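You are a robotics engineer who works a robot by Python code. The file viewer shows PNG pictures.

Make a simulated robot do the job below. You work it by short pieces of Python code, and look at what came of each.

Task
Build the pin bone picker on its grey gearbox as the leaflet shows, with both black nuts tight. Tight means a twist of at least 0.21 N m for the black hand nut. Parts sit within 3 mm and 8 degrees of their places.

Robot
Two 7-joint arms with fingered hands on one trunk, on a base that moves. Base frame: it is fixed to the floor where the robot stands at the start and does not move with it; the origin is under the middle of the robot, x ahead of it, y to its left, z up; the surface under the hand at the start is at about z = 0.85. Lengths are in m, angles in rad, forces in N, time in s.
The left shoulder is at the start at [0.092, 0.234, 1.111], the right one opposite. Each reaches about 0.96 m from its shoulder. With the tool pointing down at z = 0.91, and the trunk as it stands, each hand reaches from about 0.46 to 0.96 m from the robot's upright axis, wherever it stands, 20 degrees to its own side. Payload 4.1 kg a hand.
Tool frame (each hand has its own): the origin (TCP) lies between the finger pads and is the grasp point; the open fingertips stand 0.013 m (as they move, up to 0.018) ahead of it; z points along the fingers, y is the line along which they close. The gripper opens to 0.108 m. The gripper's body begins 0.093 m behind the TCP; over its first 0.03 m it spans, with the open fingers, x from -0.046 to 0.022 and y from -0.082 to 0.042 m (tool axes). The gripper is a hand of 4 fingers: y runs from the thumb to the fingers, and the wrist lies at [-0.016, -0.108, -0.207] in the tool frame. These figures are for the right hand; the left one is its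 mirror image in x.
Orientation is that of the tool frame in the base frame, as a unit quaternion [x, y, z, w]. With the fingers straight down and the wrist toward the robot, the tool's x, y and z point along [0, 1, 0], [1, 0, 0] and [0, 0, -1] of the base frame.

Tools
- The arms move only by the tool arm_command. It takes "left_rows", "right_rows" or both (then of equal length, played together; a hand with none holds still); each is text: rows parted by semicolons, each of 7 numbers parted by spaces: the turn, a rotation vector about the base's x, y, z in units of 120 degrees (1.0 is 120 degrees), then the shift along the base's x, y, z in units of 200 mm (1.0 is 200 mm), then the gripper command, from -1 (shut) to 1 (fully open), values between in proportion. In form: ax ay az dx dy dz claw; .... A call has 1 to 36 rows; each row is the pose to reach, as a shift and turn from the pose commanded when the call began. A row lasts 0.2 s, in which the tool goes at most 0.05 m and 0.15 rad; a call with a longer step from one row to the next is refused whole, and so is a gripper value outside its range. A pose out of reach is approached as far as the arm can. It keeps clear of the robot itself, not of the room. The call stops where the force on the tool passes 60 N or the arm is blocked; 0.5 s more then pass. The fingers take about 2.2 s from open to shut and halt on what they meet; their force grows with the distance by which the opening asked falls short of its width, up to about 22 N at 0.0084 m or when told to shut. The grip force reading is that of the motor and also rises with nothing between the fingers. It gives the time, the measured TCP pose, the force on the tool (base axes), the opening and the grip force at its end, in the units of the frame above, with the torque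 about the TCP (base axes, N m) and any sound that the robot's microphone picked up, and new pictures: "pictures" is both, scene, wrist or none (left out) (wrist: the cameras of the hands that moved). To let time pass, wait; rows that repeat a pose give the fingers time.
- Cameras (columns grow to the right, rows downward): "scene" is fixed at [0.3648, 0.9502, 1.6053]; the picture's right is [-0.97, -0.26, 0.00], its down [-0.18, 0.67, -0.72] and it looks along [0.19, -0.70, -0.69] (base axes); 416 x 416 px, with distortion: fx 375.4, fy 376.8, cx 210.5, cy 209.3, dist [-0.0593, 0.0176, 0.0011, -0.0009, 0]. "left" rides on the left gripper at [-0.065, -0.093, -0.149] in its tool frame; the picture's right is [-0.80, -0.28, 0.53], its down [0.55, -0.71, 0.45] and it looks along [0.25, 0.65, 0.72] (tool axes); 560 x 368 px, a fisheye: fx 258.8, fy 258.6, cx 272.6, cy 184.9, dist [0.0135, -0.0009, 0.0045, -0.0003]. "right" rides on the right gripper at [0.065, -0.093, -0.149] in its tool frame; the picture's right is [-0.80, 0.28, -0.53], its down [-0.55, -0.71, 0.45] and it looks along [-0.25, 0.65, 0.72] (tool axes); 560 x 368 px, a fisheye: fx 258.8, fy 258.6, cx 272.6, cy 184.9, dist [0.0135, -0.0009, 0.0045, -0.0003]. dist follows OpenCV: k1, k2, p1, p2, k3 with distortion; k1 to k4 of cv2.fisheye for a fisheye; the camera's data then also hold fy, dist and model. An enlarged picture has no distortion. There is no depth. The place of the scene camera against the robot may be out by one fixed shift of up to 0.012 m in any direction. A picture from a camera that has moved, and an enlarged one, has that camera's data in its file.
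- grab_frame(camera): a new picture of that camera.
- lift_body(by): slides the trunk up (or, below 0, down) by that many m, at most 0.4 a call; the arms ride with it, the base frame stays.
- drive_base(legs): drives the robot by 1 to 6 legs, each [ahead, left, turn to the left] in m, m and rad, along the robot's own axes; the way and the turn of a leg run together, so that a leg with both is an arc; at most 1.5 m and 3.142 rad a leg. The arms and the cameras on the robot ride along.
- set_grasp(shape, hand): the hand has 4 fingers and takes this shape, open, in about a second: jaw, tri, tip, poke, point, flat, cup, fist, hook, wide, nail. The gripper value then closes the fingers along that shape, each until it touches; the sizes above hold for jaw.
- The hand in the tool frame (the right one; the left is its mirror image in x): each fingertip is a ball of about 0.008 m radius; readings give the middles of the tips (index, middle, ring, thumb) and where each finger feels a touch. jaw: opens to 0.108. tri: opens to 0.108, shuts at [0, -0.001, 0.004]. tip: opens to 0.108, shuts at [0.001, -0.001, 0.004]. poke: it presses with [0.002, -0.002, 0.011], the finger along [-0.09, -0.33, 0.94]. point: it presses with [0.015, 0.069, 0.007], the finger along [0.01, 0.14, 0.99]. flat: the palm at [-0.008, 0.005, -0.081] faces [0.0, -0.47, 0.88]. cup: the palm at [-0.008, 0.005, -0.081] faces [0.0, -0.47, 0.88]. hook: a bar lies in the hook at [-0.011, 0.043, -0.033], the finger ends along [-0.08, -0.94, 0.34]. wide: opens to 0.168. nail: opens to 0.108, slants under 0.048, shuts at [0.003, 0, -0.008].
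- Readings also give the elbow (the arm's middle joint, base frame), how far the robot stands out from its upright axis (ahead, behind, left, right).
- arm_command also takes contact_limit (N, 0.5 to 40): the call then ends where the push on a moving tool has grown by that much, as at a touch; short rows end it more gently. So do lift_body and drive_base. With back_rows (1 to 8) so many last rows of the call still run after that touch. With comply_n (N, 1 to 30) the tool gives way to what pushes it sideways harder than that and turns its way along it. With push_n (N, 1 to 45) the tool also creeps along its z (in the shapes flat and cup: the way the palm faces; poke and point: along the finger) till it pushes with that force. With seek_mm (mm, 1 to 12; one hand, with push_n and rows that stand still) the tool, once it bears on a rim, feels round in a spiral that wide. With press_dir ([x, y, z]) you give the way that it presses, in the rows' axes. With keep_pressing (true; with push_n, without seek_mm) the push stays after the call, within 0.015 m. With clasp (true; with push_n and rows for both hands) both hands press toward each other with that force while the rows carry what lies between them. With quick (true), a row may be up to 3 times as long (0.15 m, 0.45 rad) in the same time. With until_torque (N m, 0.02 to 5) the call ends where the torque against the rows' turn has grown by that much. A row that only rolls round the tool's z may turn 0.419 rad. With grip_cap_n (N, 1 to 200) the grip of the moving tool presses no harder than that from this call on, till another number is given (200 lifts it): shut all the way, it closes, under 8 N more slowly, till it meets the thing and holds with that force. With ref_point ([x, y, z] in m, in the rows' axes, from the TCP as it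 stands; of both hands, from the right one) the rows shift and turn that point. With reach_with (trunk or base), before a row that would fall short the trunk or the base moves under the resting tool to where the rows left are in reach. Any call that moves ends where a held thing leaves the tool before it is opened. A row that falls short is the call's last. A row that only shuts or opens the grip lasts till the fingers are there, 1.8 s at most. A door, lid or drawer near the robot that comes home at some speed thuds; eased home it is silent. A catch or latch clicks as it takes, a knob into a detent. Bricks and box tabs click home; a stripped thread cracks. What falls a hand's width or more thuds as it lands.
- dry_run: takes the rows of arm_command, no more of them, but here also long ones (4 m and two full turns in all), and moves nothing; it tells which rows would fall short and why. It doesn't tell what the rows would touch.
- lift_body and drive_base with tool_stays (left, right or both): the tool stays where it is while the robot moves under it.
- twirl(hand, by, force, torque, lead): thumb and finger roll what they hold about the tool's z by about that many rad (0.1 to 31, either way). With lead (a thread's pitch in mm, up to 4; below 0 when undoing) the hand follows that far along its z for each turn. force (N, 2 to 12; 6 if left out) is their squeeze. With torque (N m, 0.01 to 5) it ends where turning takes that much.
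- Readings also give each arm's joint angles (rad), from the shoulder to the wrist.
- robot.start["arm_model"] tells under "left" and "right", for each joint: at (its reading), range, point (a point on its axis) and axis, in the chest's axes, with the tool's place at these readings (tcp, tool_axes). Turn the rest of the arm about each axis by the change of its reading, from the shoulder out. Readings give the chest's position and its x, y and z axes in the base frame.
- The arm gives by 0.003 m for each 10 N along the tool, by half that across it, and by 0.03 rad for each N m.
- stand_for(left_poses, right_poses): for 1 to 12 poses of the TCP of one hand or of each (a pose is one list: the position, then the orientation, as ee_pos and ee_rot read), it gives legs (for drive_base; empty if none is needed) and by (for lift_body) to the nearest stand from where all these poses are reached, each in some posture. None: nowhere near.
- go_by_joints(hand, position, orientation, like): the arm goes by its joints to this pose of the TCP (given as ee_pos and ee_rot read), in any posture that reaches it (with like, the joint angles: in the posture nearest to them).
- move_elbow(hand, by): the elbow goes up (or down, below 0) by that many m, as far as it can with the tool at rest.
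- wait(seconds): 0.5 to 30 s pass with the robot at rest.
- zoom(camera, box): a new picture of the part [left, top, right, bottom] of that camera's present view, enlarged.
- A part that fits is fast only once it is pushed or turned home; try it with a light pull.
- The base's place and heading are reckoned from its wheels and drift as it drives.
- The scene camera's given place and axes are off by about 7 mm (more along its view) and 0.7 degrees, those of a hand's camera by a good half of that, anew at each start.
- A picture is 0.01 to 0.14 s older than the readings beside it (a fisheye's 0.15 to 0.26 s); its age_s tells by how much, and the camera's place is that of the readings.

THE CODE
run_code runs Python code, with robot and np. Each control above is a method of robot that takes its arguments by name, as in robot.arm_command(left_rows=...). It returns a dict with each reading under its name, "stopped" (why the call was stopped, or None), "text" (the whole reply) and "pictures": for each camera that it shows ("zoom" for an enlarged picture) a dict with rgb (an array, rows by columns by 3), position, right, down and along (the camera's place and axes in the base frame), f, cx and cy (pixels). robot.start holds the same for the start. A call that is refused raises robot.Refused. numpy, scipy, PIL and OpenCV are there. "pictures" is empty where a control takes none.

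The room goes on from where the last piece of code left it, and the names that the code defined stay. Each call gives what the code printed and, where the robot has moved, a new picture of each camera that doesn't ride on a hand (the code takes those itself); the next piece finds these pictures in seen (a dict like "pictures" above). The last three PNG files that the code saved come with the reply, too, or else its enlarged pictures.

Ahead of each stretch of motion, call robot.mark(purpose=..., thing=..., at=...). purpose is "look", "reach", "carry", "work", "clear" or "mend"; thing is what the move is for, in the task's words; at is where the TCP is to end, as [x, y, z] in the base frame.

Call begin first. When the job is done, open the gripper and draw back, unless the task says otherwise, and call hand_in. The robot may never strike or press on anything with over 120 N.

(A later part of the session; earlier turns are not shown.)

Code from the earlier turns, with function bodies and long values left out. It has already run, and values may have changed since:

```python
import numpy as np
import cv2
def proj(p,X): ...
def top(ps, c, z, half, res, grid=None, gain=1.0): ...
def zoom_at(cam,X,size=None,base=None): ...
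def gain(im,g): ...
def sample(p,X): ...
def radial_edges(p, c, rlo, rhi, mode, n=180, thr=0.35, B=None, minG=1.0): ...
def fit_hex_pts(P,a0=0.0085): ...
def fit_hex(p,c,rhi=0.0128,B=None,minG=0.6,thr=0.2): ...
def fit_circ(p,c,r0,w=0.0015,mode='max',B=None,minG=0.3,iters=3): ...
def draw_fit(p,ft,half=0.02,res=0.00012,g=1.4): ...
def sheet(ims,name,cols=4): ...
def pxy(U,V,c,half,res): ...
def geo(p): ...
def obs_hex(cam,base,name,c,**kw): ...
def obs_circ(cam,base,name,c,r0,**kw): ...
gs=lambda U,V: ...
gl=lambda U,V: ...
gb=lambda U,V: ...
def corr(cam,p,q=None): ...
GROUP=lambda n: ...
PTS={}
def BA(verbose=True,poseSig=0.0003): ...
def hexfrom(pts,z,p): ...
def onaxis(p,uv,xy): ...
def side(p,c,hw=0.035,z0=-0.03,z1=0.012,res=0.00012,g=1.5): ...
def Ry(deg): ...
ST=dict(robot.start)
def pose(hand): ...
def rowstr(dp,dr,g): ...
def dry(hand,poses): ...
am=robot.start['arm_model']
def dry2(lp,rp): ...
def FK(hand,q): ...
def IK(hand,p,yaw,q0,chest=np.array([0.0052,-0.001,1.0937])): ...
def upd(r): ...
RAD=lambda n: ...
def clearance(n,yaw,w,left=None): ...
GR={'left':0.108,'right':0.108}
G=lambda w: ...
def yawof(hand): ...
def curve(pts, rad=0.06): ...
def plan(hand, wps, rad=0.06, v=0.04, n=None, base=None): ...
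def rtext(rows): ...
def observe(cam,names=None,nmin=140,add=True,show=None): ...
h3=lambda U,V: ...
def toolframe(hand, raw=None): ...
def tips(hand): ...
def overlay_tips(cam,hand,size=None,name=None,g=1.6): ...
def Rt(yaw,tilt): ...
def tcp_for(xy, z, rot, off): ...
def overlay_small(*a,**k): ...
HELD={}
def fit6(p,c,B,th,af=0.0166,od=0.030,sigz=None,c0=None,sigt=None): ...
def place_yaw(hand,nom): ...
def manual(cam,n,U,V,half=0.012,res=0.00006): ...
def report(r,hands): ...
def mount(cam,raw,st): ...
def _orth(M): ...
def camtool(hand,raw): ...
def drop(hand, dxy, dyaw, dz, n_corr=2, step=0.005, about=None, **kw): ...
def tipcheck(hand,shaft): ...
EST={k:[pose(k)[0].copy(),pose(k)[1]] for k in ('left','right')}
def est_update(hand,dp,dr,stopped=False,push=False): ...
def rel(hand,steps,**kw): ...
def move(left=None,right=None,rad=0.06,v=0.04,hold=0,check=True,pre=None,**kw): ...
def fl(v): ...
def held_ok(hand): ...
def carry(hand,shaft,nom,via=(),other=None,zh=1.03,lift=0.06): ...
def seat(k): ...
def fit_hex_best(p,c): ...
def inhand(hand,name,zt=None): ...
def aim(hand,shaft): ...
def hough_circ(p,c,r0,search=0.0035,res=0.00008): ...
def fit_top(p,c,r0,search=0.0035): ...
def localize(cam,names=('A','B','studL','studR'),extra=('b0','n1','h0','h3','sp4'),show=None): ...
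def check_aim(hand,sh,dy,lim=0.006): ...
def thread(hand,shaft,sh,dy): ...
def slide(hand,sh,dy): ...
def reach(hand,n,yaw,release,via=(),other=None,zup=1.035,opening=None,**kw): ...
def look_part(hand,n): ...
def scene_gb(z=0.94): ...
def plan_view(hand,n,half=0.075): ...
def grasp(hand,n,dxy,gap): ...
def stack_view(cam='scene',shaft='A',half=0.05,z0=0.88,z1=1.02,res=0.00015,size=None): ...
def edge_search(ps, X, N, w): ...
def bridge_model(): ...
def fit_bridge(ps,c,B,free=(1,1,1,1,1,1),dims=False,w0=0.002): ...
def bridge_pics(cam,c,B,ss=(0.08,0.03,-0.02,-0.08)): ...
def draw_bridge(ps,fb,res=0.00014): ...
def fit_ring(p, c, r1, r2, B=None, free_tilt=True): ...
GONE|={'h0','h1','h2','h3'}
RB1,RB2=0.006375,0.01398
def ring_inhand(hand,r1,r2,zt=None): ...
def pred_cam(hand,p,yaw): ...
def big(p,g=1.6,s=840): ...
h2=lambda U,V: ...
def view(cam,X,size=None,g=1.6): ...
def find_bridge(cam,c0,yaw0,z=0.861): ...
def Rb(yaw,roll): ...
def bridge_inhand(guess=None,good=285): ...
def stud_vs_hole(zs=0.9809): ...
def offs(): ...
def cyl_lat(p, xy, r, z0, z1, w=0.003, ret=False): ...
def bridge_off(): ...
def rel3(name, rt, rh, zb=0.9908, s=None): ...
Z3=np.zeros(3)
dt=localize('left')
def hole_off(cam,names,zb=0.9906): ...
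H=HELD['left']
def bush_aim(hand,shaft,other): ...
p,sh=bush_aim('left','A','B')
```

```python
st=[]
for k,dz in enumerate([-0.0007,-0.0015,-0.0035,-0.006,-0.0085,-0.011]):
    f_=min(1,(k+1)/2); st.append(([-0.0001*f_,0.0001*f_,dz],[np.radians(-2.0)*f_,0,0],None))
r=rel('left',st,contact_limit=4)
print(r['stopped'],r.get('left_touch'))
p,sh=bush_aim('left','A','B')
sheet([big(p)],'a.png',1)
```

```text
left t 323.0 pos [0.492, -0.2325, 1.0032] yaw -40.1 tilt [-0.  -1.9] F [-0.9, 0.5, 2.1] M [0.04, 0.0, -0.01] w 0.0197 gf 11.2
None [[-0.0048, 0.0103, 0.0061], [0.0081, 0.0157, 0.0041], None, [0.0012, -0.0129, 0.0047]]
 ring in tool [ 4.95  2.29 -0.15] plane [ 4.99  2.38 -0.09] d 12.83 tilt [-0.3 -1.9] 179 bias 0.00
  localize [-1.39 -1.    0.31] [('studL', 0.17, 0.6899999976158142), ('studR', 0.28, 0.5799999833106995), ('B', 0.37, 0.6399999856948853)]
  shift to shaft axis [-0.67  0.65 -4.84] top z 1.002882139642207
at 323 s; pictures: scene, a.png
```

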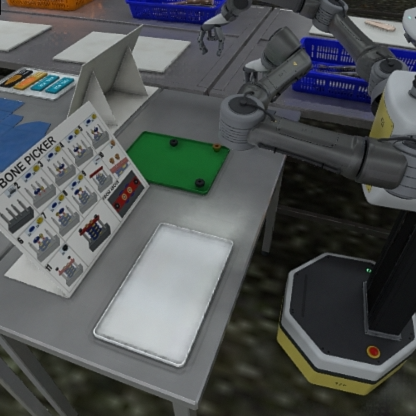

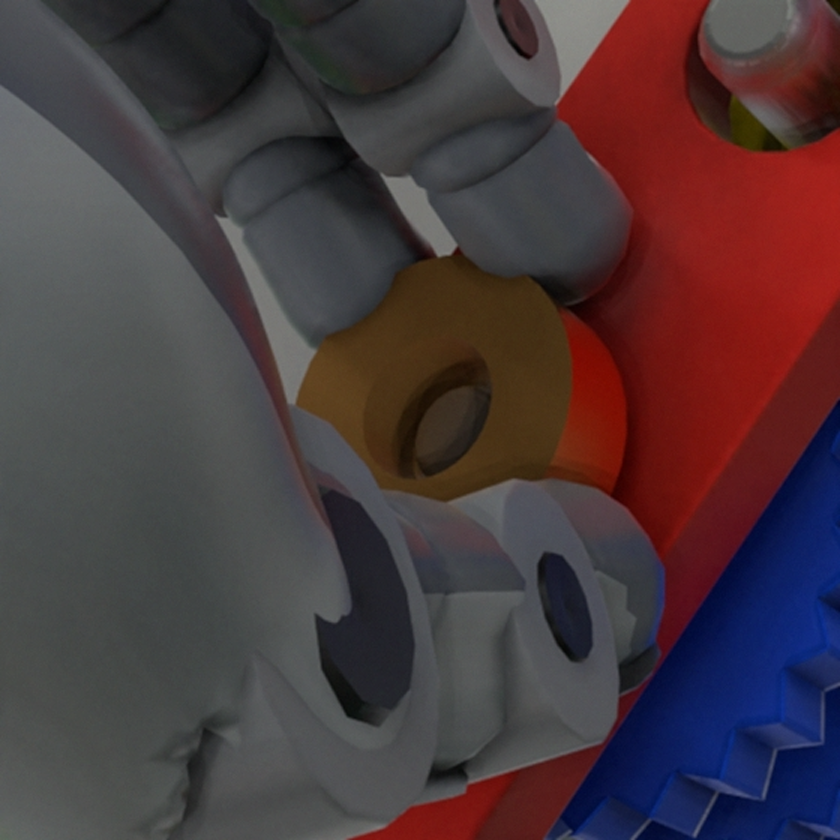

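```python
ims=[]
for cam in ('left','right','scene'):
    base=corr(cam,robot.grab_frame(camera=cam)['pictures'][cam])
    for n in ('b0','n1','n0'):
        u,v=proj(base,PTS[n]); Hh,W,_=base['rgb'].shape
        if not(0<u<W and 0<v<Hh): print(cam,n,'out'); ims.append(np.zeros((481,481,3),np.uint8)); continue
        p=corr(cam,zoom_at(cam,PTS[n],size=110 if cam!='scene' else 60,base=base))
        ims.append(top(p,PTS[n][:2],0.866,0.06,0.00025,0.02,1.5))
sheet(ims,'a.png',3)
```

```text
left n0 out
right b0 out
right n1 out
right n0 out
at 323 s; pictures: a.png
```

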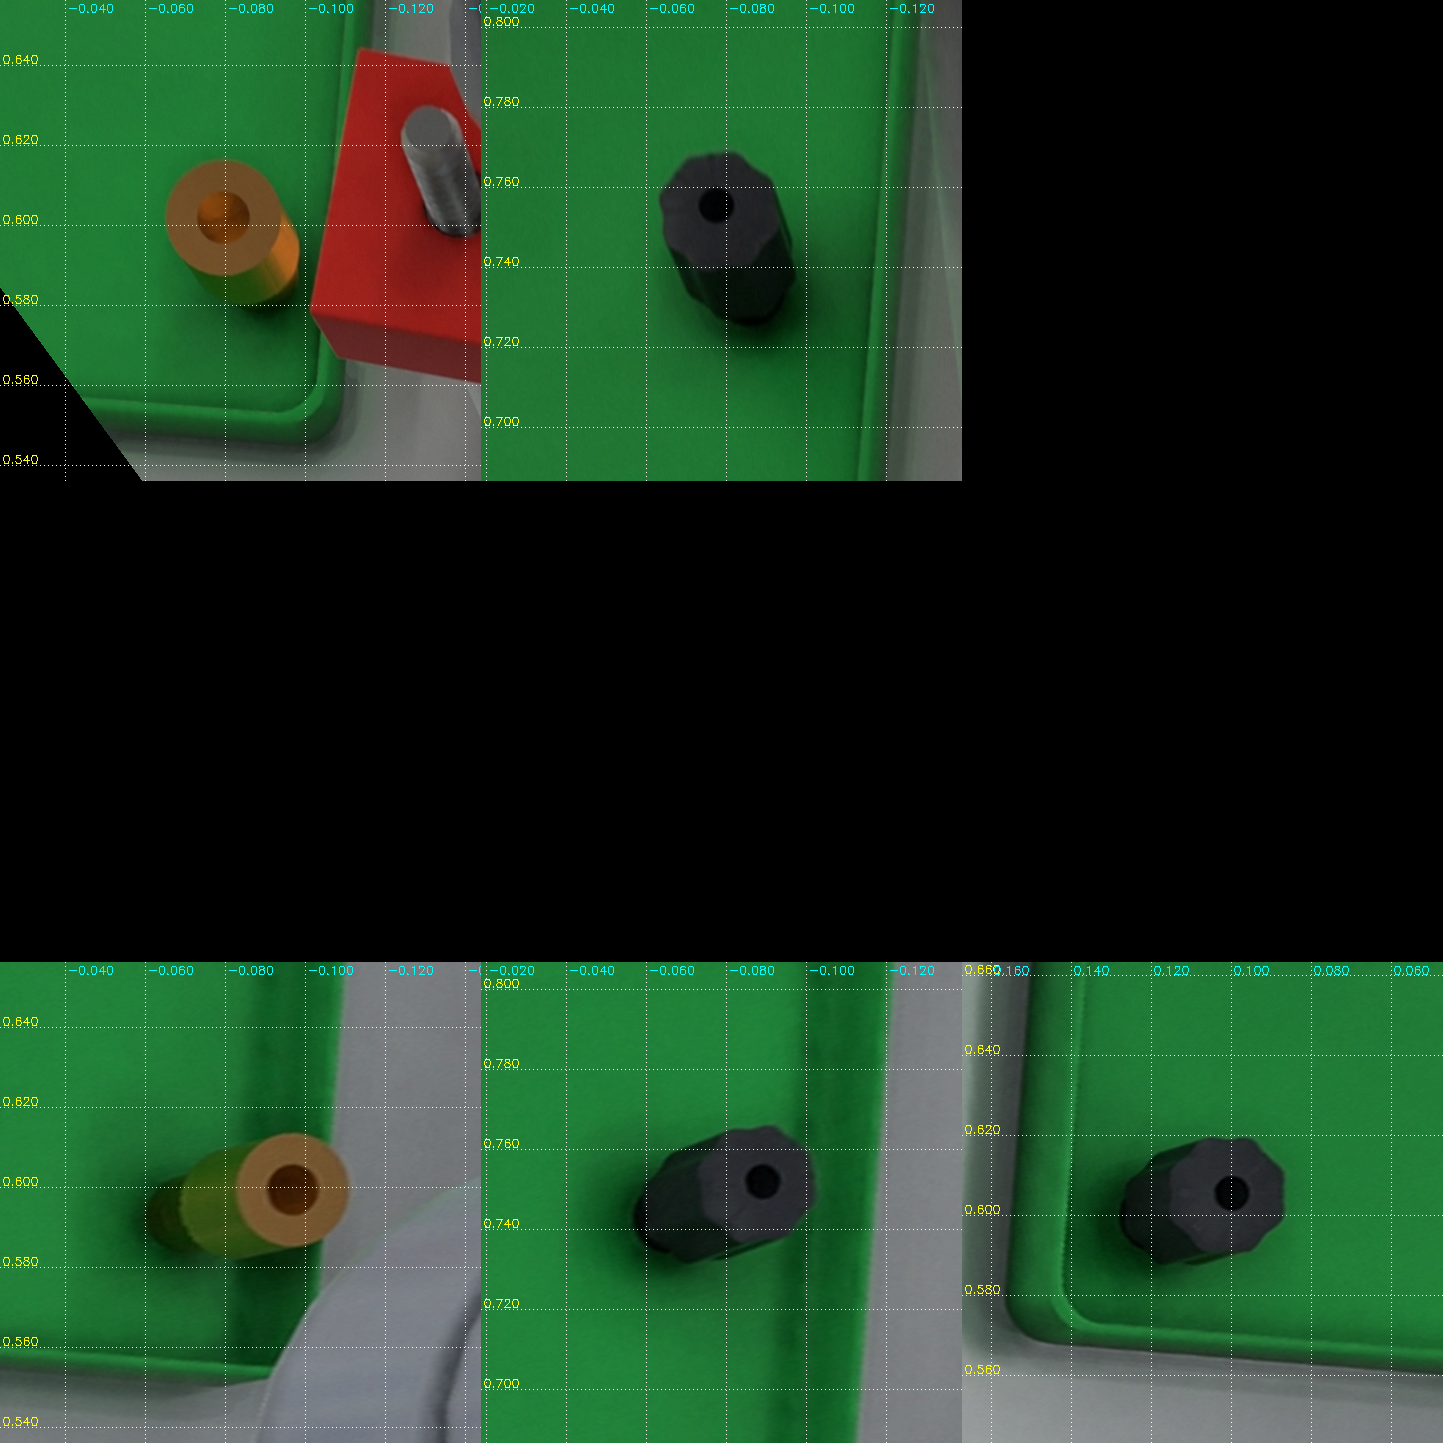

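```python
print(np.array(am['right']['range']).round(2))
q0=np.array(ST['right_joint angles']); ch=np.array(ST['chest position'])
for yaw in (-20,-10,0,8):
    for n,z in (('b0',0.873),('n1',0.871)):
        q,m,el=IK('right',np.r_[PTS[n][:2],z],yaw,q0,ch); pts=FK('right',q)[2]+ch
        # least distance of the forearm's axis from the bridge's line and stud
        seg=[pts[3]+(pts[5]-pts[3])*t for t in np.linspace(0,1,60)]
        br=[PTS['studR']+(PTS['studL']-PTS['studR'])*t for t in np.linspace(-0.1,1.1,40)]
        print(n,yaw,q.round(2),'margin %.2f'%m,'elbow',el.round(3),'wrist',pts[5].round(3),'dist %.3f'%min(np.linalg.norm(a-b) for a in seg for b in br))
print(dry('right',[((0.66,-0.25,1.05),-5),((0.61,-0.09,1.0),0),((0.596,-0.084,0.93),0),((0.596,-0.084,0.873),0)]))
```

```text
[[-1.15  2.97]
 [-0.4   2.57]
 [-2.57  2.57]
 [ 0.03  2.51]
 [-2.86  2.86]
 [-2.01  2.01]
 [-3.    3.  ]]
b0 -20 [ 1.84  0.78 -1.75  1.85 -1.94  1.3  -1.25] margin 0.67 elbow [ 0.435 -0.349  1.238] wrist [ 0.489 -0.062  1.08 ] dist 0.117
n1 -20 [ 1.73  0.65 -1.68  1.27 -1.89  1.18 -1.68] margin 0.83 elbow [ 0.46  -0.314  1.188] wrist [ 0.639 -0.057  1.078] dist 0.132
b0 -10 [ 1.79  0.84 -1.69  1.88 -2.    1.24 -1.42] margin 0.63 elbow [ 0.43  -0.374  1.226] wrist [ 0.487 -0.081  1.08 ] dist 0.107
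n1 -10 [ 1.7   0.69 -1.65  1.31 -1.9   1.08 -1.85] margin 0.91 elbow [ 0.456 -0.334  1.183] wrist [ 0.637 -0.076  1.078] dist 0.129
b0 0 [ 1.73  0.89 -1.63  1.91 -2.03  1.16 -1.6 ] margin 0.61 elbow [ 0.424 -0.398  1.212] wrist [ 0.488 -0.1    1.08 ] dist 0.097
n1 0 [ 1.67  0.73 -1.63  1.32 -1.87  0.98 -2.03] margin 0.94 elbow [ 0.452 -0.351  1.178] wrist [ 0.638 -0.095  1.078] dist 0.128
b0 8 [ 1.69  0.93 -1.6   1.91 -2.03  1.08 -1.76] margin 0.60 elbow [ 0.418 -0.415  1.202] wrist [ 0.491 -0.115  1.08 ] dist 0.090
n1 8 [ 1.65  0.76 -1.62  1.32 -1.81  0.89 -2.21] margin 0.79 elbow [ 0.449 -0.363  1.173] wrist [ 0.642 -0.11   1.078] dist 0.129
right hand would fall short: row 2, 3, 4 (row 2: the arm would meet the other arm; short by 0.039 m and 0.017 rad; another posture of the arm reaches the last pose; with reach_with the robot looks for a place from which the rows are in reach)
right fingertips at the last pose, as now bent (base frame): [[0.624, -0.07, 0.868], [0.624, -0.089, 0.868], [0.588, -0.107, 0.932], [0.566, -0.082, 0.869]]
at 323 s; pictures: scene
```

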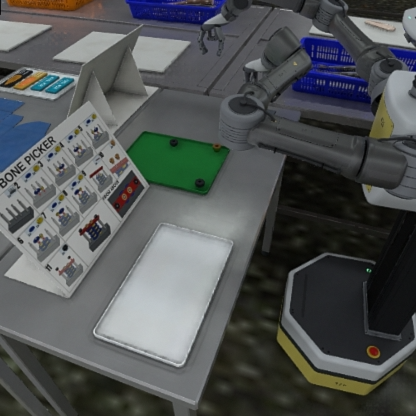

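```python
def move2(left=None,right=None,delay=None,pre=None,rad=None,v=0.04,go=True,**kw):
    W={k:w for k,w in (('left',left),('right',right)) if w}; pre=pre or {}; delay=delay or {}; rad=rad or {}; RW={}; g0=dict(GR)
    for k,w in W.items():
        pw=pre.get(k,[]); pw=[g0[k]]*delay.get(k,0)+pw
        if pw: GR[k]=pw[-1]
        RW[k]=[(Z3,Z3,x) for x in pw]+plan(k,w,rad.get(k,0.06),v,base=EST[k])[0]
    GR.update(g0); n=max(len(x) for x in RW.values())
    args={k+'_rows':rtext(x+[x[-1]]*(n-len(x))) for k,x in RW.items()}
    t=robot.dry_run(**args)['text']
    if 'short' in t or not go:
        print('DRY:',t,{k:len(x) for k,x in RW.items()})
        if go: raise RuntimeError('dry run falls short')
        return
    for k in W: ST.pop(k+'_touch',None)
    r=upd(robot.arm_command(**args,**kw)); report(r,W)
    for k,w in W.items():
        GR[k]=RW[k][-1][2]; est_update(k,RW[k][-1][0],RW[k][-1][1],bool(r['stopped']))
        print('   err mm',((pose(k)[0]-np.array(w[-1][0]))*1e3).round(1),'rows',n)
    return r
OFFB=np.array([-0.001,0.002,0]); yb=-8.0
pb=tcp_for(PTS['b0'],0.894,Ry(yb),OFFB); pL=EST['left'][0]
robot.mark(purpose='reach',thing='brown bush',at=fl(np.r_[pb[:2],0.874]))
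r=move2(left=[(np.r_[pL[:2],1.055],-40,None),(np.array([0.575,0.17,1.04]),-15,0.042)],right=[(np.r_[pb[:2]+[0.01,0],1.03],yb,0.036),(np.r_[pb[:2],0.96],yb,None),(pb,yb,None)],
        pre={'left':[0.032]},delay={'right':6},rad={'left':0.022,'right':[0.07,0.03]})
def look_ring(hand,n,r1,r2):
    raw=robot.grab_frame(camera=hand)['pictures'][hand]; p0,M=camtool(hand,raw)
    p=corr(hand,zoom_at(hand,PTS[n],base=corr(hand,raw))); f1=fit_top(p,PTS[n],r1,search=0.005); fr=fit_ring(p,f1['c'],r1,r2,free_tilt=False)
    ct=M.T@(fr['c']-p0); print(' part in tool',(ct*1e3).round(2),'plane',(M.T@(f1['c']-p0)*1e3).round(2),'d %.2f'%(f1['d']*1e3),fr['n'],'picture TCP',p0)
    return p,ct,M
p,ct,M=look_ring('right','b0',RB1,RB2)
raw=robot.grab_frame(camera='right')['pictures']['right']
sheet([big(p),cv2.resize(gain(raw['rgb'],1.5),None,fx=2,fy=2)],'a.png',2)
```

```text
left t 329.3 pos [0.5759, 0.1715, 1.039] yaw -15.1 tilt [-0.02 -0.16] F [0.2, -0.2, -0.3] M [0.03, 0.01, 0.01] w 0.0413 gf 0.0
right t 329.3 pos [0.5914, -0.0828, 0.8924] yaw -8.4 tilt [0.17 0.15] F [0.0, -0.8, 0.6] M [0.03, 0.01, -0.01] w 0.0367 gf 0.0
   err mm [ 0.9  1.5 -1. ] rows 21
   err mm [-3.1 -0.3 -1.6] rows 21
 part in tool [-1.43  4.97 20.5 ] plane [-0.81  4.07 18.99] d 12.66 297 picture TCP [ 0.592  -0.0828  0.8941]
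at 329 s; pictures: scene
```

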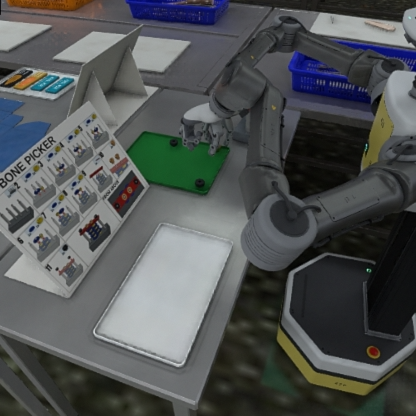

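View /workdir/runs/start0/a.png

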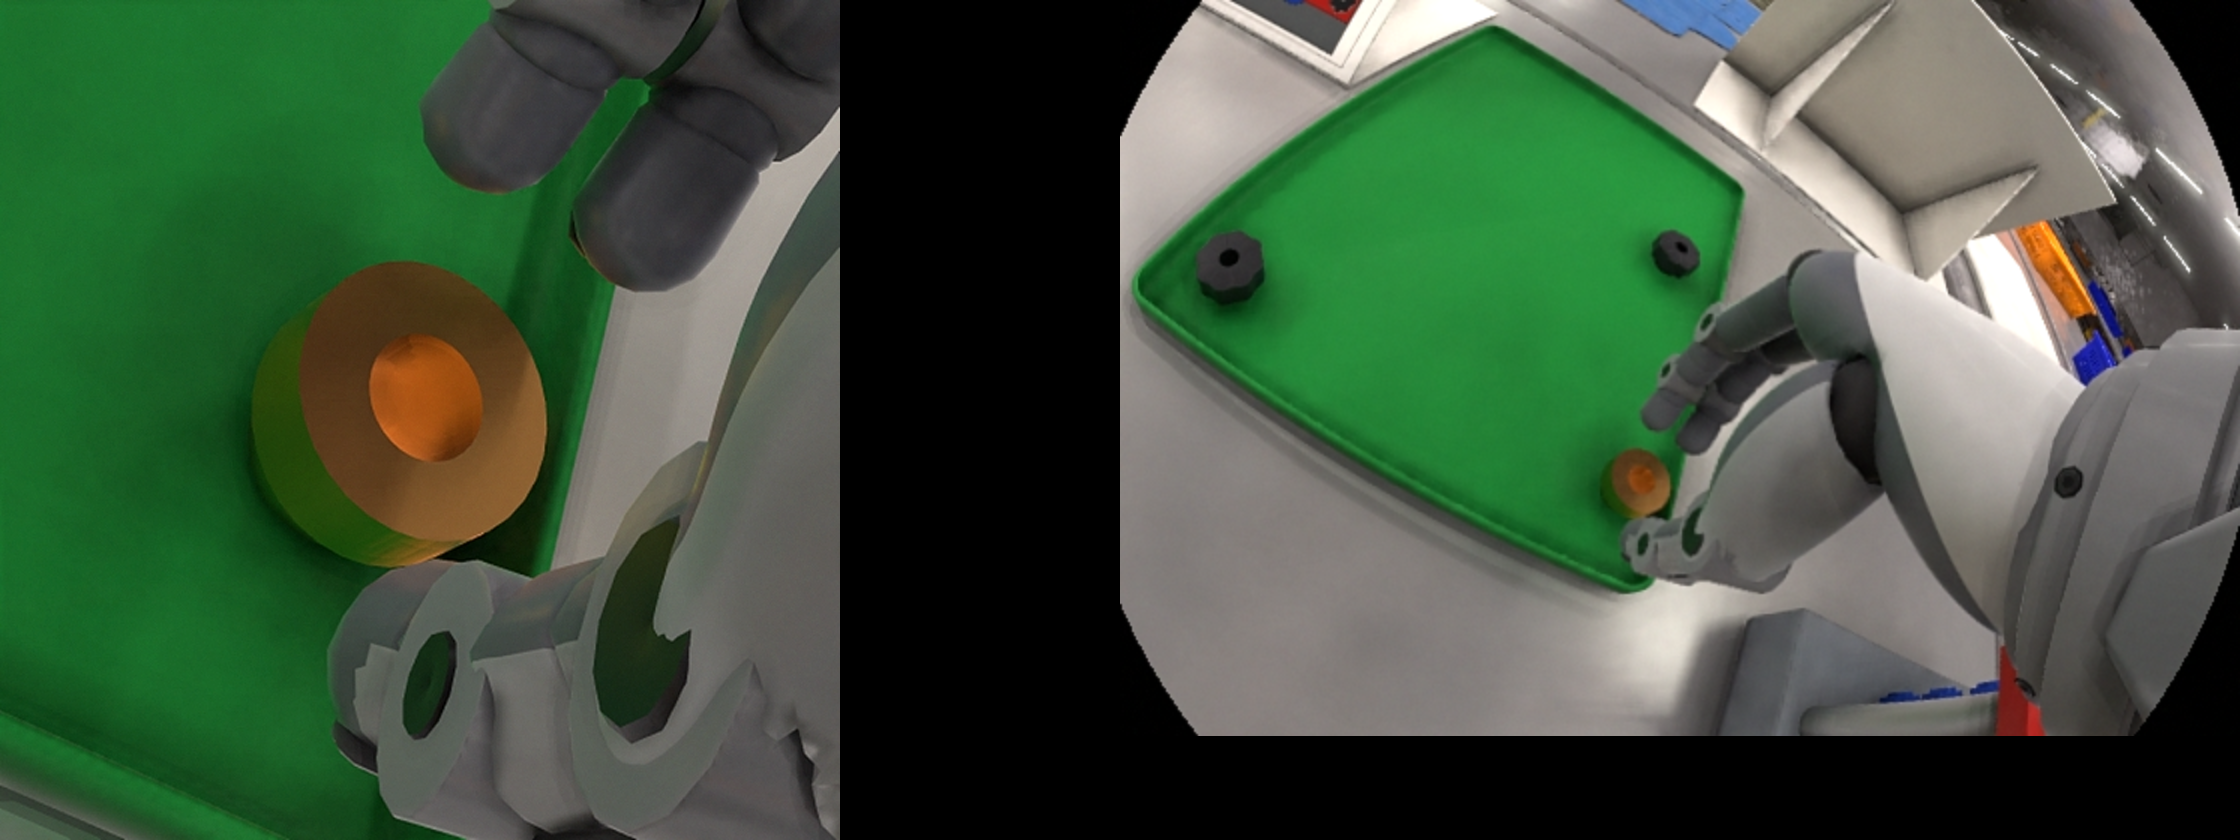

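```python
print(ST['right_fingertips'])
_,i1=view('left',[0.52,-0.15,0.99],size=120); _,i2=view('left',PTS['b0']+[0,0,0.01],size=62)
sheet([i1,i2],'b.png',2)
```

```text
[[0.01, 0.0261, 0.0041], [-0.008, 0.026, 0.0039], [-0.0279, -0.0063, -0.0596], [-0.0016, -0.0255, 0.0028]]
at 329 s; pictures: b.png
```

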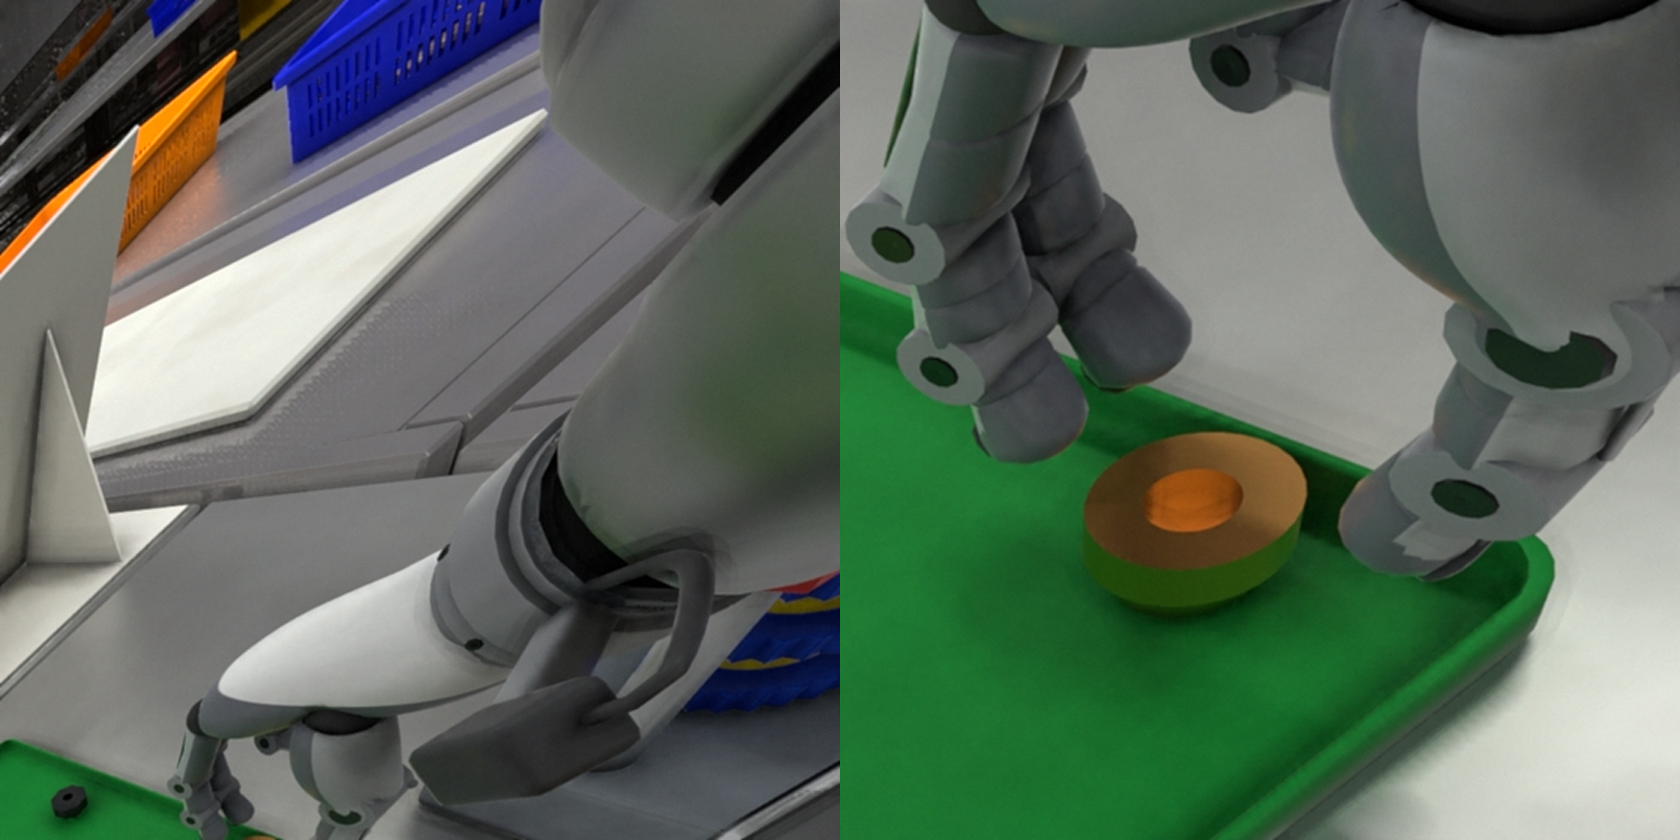

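```python
d=M@np.array([-0.0006,0.0025,0])
r=drop('right',d[:2],0,-0.0195,step=0.005,contact_limit=5)
print(r['stopped'],r.get('right_touch'))
p,ct,M=look_ring('right','b0',RB1,RB2)
_,i2=view('left',PTS['b0']+[0,0,0.005],size=62)
sheet([big(p),i2],'a.png',2)
```

```text
right t 330.5 pos [0.5961, -0.0826, 0.874] yaw -8.2 tilt [0.26 0.23] F [-0.5, -0.2, -1.0] M [0.01, 0.03, 0.02] w 0.0367 gf 0.1
None None
 part in tool [-1.19  0.49  3.19] plane [ 0.23 -1.47  0.07] d 12.51 298 picture TCP [ 0.5967 -0.0828  0.8752]
at 330 s; pictures: scene, a.png
```

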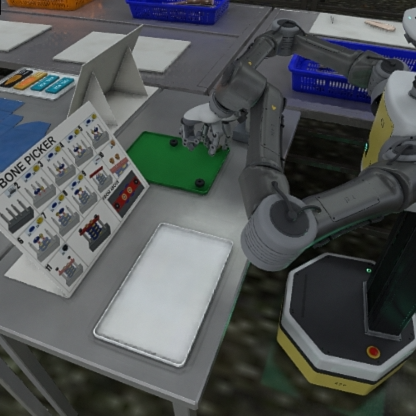

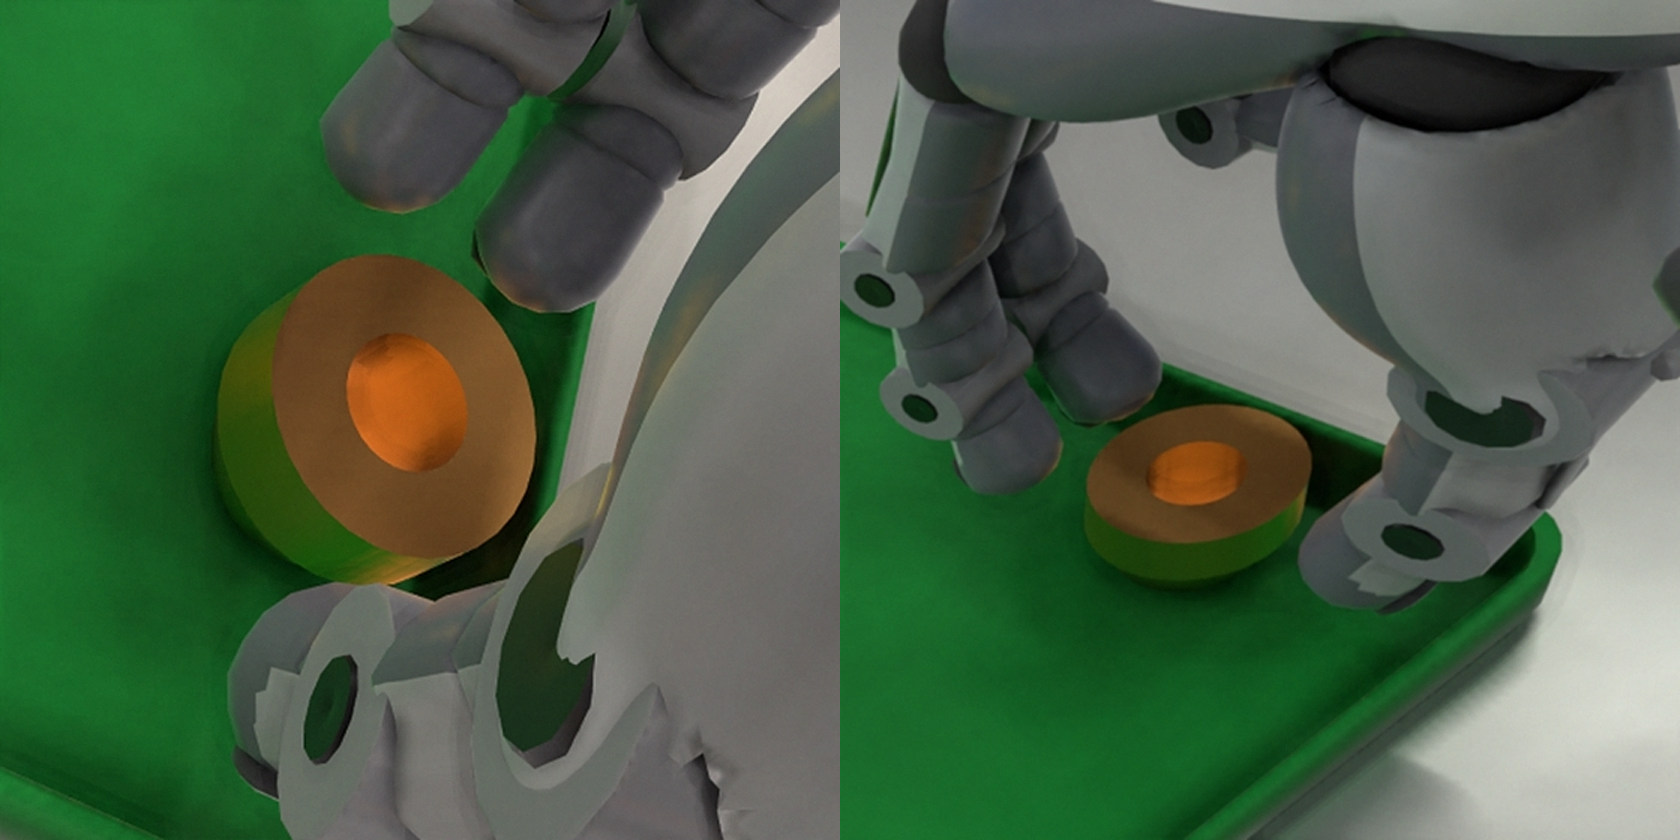

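```python
D=[0,0,-0.0023]
r=rel('right',[(D,None,None),(D,None,0.028),(D,None,0.022),(D,None,0.0188),(D,None,0.0188)],grip_cap_n=200)
print(r.get('right_touch'),r['right_fingertips'])
p,f1=ring_inhand('right',RB1,RB2,zt=0.0)
_,i2=view('left',PTS['b0']+[0,0,0.005],size=62)
sheet([big(p),i2],'a.png',2)
```

```text
right t 332.5 pos [0.5947, -0.0825, 0.8721] yaw -8.3 tilt [0.17 0.15] F [0.2, 1.1, 0.5] M [-0.05, -0.02, -0.02] w 0.0241 gf 11.3
[[0.0077, 0.0149, 0.0042], [-0.0057, 0.0142, 0.0034], None, [0.0009, -0.0111, 0.0019]] [[0.0093, 0.0203, 0.0048], [-0.0099, 0.018, 0.0031], [-0.027, -0.0055, -0.0683], [0.0011, -0.0166, 0.0026]]
 ring in tool [ 1.27  3.56 -1.75] plane [0.43 4.74 0.01] d 12.95 tilt [1.3 3.1] 259 bias -0.01
at 332 s; pictures: scene, a.png
```

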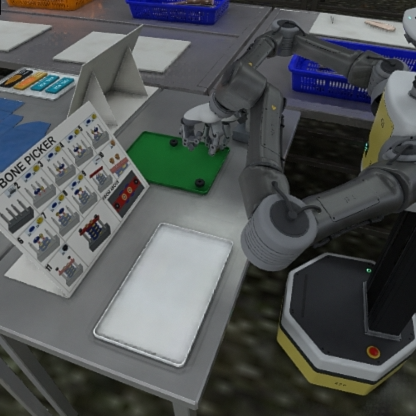

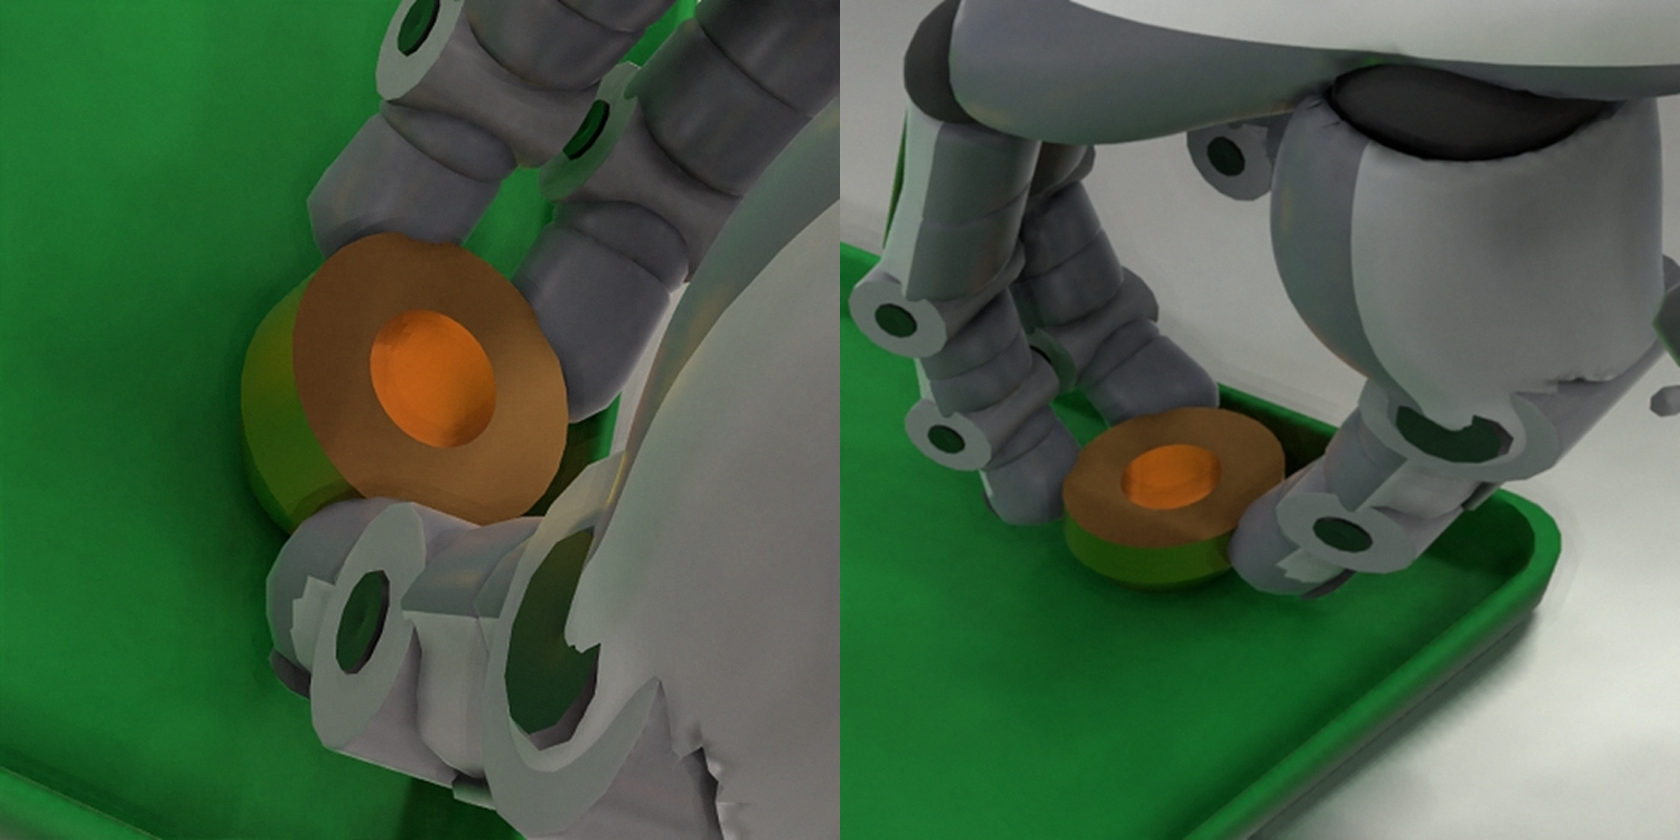

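```python
GONE.add('b0'); yb=-14.0
pB=tcp_for(PTS['B'],1.029,Ry(yb),HELD['right']['c']); p0=EST['right'][0]
robot.mark(purpose='carry',thing='brown bush',at=fl(np.r_[pB[:2],1.002]))
r=move2(right=[(np.r_[p0[:2],1.055],-8,None),(np.r_[pB[:2]+[0.008,0.02],1.05],yb,None),(pB,yb,None)],rad={'right':[0.04,0.02]})
p,sh=bush_aim('right','B','A')
ho=hole_off('right',['studL','B','studR'])
sheet([big(p),view('right',PTS['A'],size=170)[1]],'a.png',2)
```

```text
right t 336.1 pos [0.4867, -0.2743, 1.0295] yaw -14.0 tilt [-0.18 -0.14] F [0.3, 1.0, -0.1] M [0.01, -0.01, 0.0] w 0.0225 gf 8.1
   err mm [1.3 0.3 0.5] rows 12
 ring in tool [ 1.25  3.08 -0.88] plane [ 1.65  2.5  -1.75] d 12.65 tilt [1.7 0.9] 263 bias -0.01
  localize [-1.07 -0.29  0.22] [('studL', 0.13, 0.6200000047683716), ('A', 0.13, 0.8100000023841858)]
  shift to shaft axis [ -2.36  -0.65 -32.42] top z 1.0304453668141926
studL top-nominal [-0.86 -0.31] hole-top [ 0.04 -0.98] slope [0.54 0.05] d 6.11 9.46 180 150
B top-nominal [-1.73  0.31] hole-top [ 0.46 -1.19] slope [ 0.43 -0.49] d 8.71 20.96 156 146
studR top-nominal [-1.47  2.6 ] hole-top [ 3.26 -1.5 ] slope [ 0.38 -0.82] d 6.02 9.78 136 137
at 336 s; pictures: scene, a.png
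```

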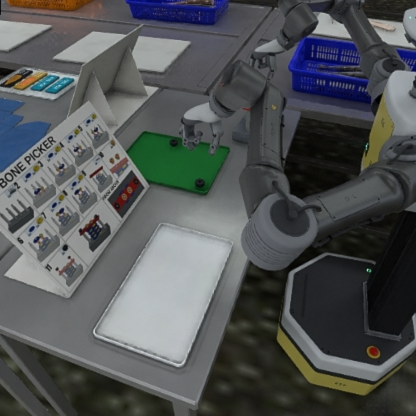

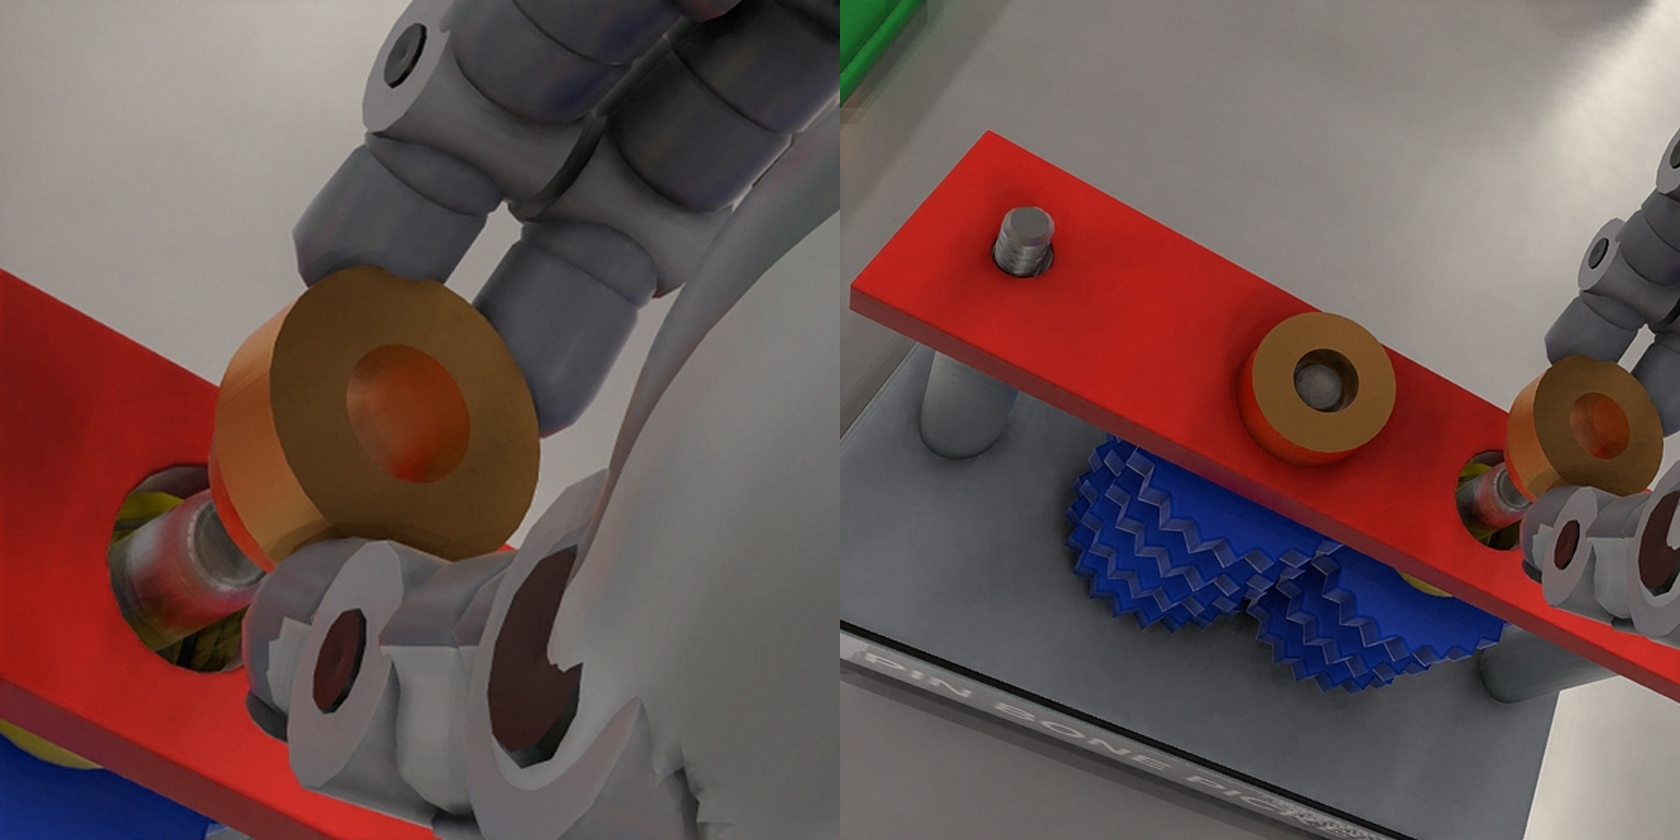

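```python
r=drop('right',[-0.0016,-0.0006],0,-0.0098,step=0.004,contact_limit=4)
p,sh=bush_aim('right','B','A')
sheet([big(p)],'a.png',1)
```

```text
right t 337.2 pos [0.4853, -0.2738, 1.0189] yaw -14.0 tilt [-0.18 -0.14] F [-0.4, 0.8, -0.1] M [0.0, -0.02, -0.02] w 0.0224 gf 6.0
 ring in tool [ 0.86  2.5  -0.47] plane [ 1.05  2.22 -0.87] d 12.61 tilt [ 0.6 -1.3] 257 bias -0.01
  localize [-1.13  0.91 -0.83] [('studL', 0.18, 0.6200000047683716), ('A', 0.21, 0.8100000023841858)]
  shift to shaft axis [  0.31  -0.09 -22.36] top z 1.0203825089297904
at 337 s; pictures: scene, a.png
```

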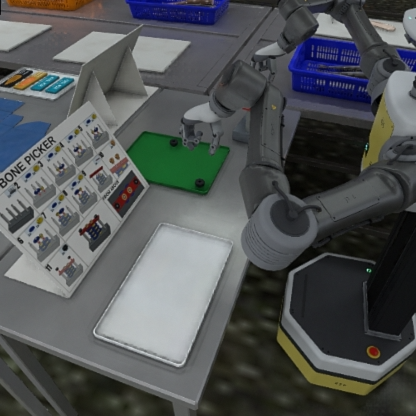

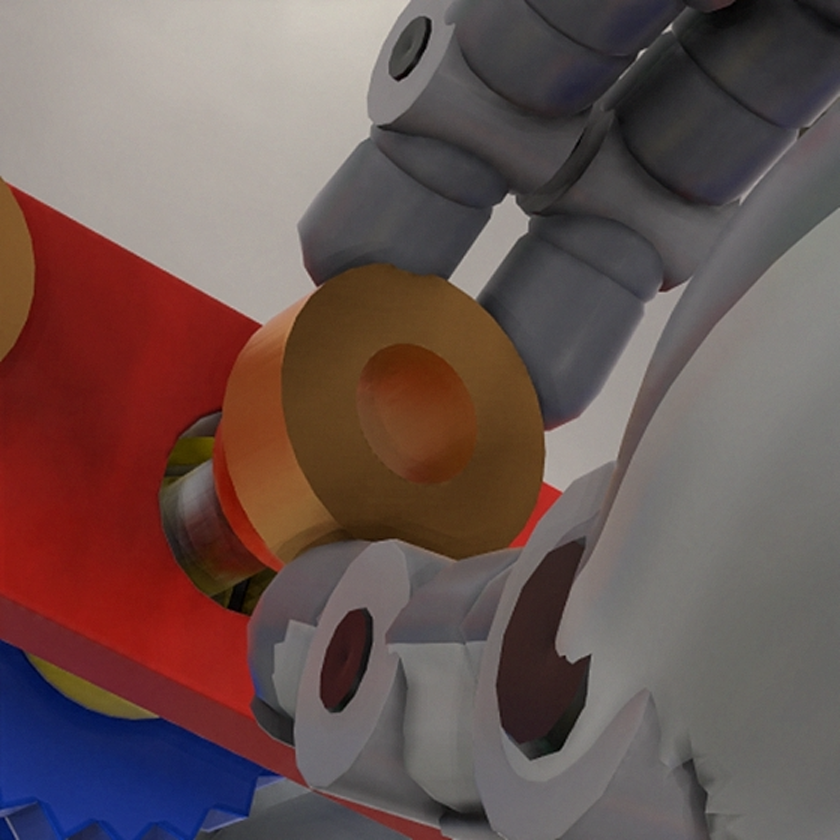

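```python
r=drop('right',[0.0001,-0.0005],0,-0.0185,step=0.003,contact_limit=4)
print(r['stopped'],r.get('right_touch'))
p,sh=bush_aim('right','B','A')
sheet([big(p)],'a.png',1)
```

```text
STOPPED stopped in row 7 (right hand): the force on the tool changed by as much as was asked; the commanded pose now lies on the row's line, as far along as the tool got
   ["stopped in row 7 (right hand): the force on the tool changed by as much as was asked; the commanded pose now lies on the row's line, as far along as the tool got"]
right t 339.4 pos [0.4849, -0.2761, 1.0034] yaw -14.1 tilt [0. 0.] F [2.5, -1.1, 0.8] M [-0.01, -0.08, -0.03] w 0.0219 gf 12.3
stopped in row 7 (right hand): the force on the tool changed by as much as was asked; the commanded pose now lies on the row's line, as far along as the tool got [[0.0085, 0.0169, 0.0058], [-0.0047, 0.0141, 0.0045], None, [0.001, -0.011, 0.0033]]
 ring in tool [ 1.55  3.16 -0.94] plane [ 1.35  3.47 -0.47] d 12.82 tilt [1.8 2.4] 254 bias -0.01
  localize [-2.32 -0.54 -0.77] [('studL', 0.17, 0.6399999856948853), ('A', 0.19, 0.8199999928474426)]
  shift to shaft axis [-0.32 -0.38 -6.24] top z 1.0042681817343975
at 339 s; pictures: scene, a.png
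```

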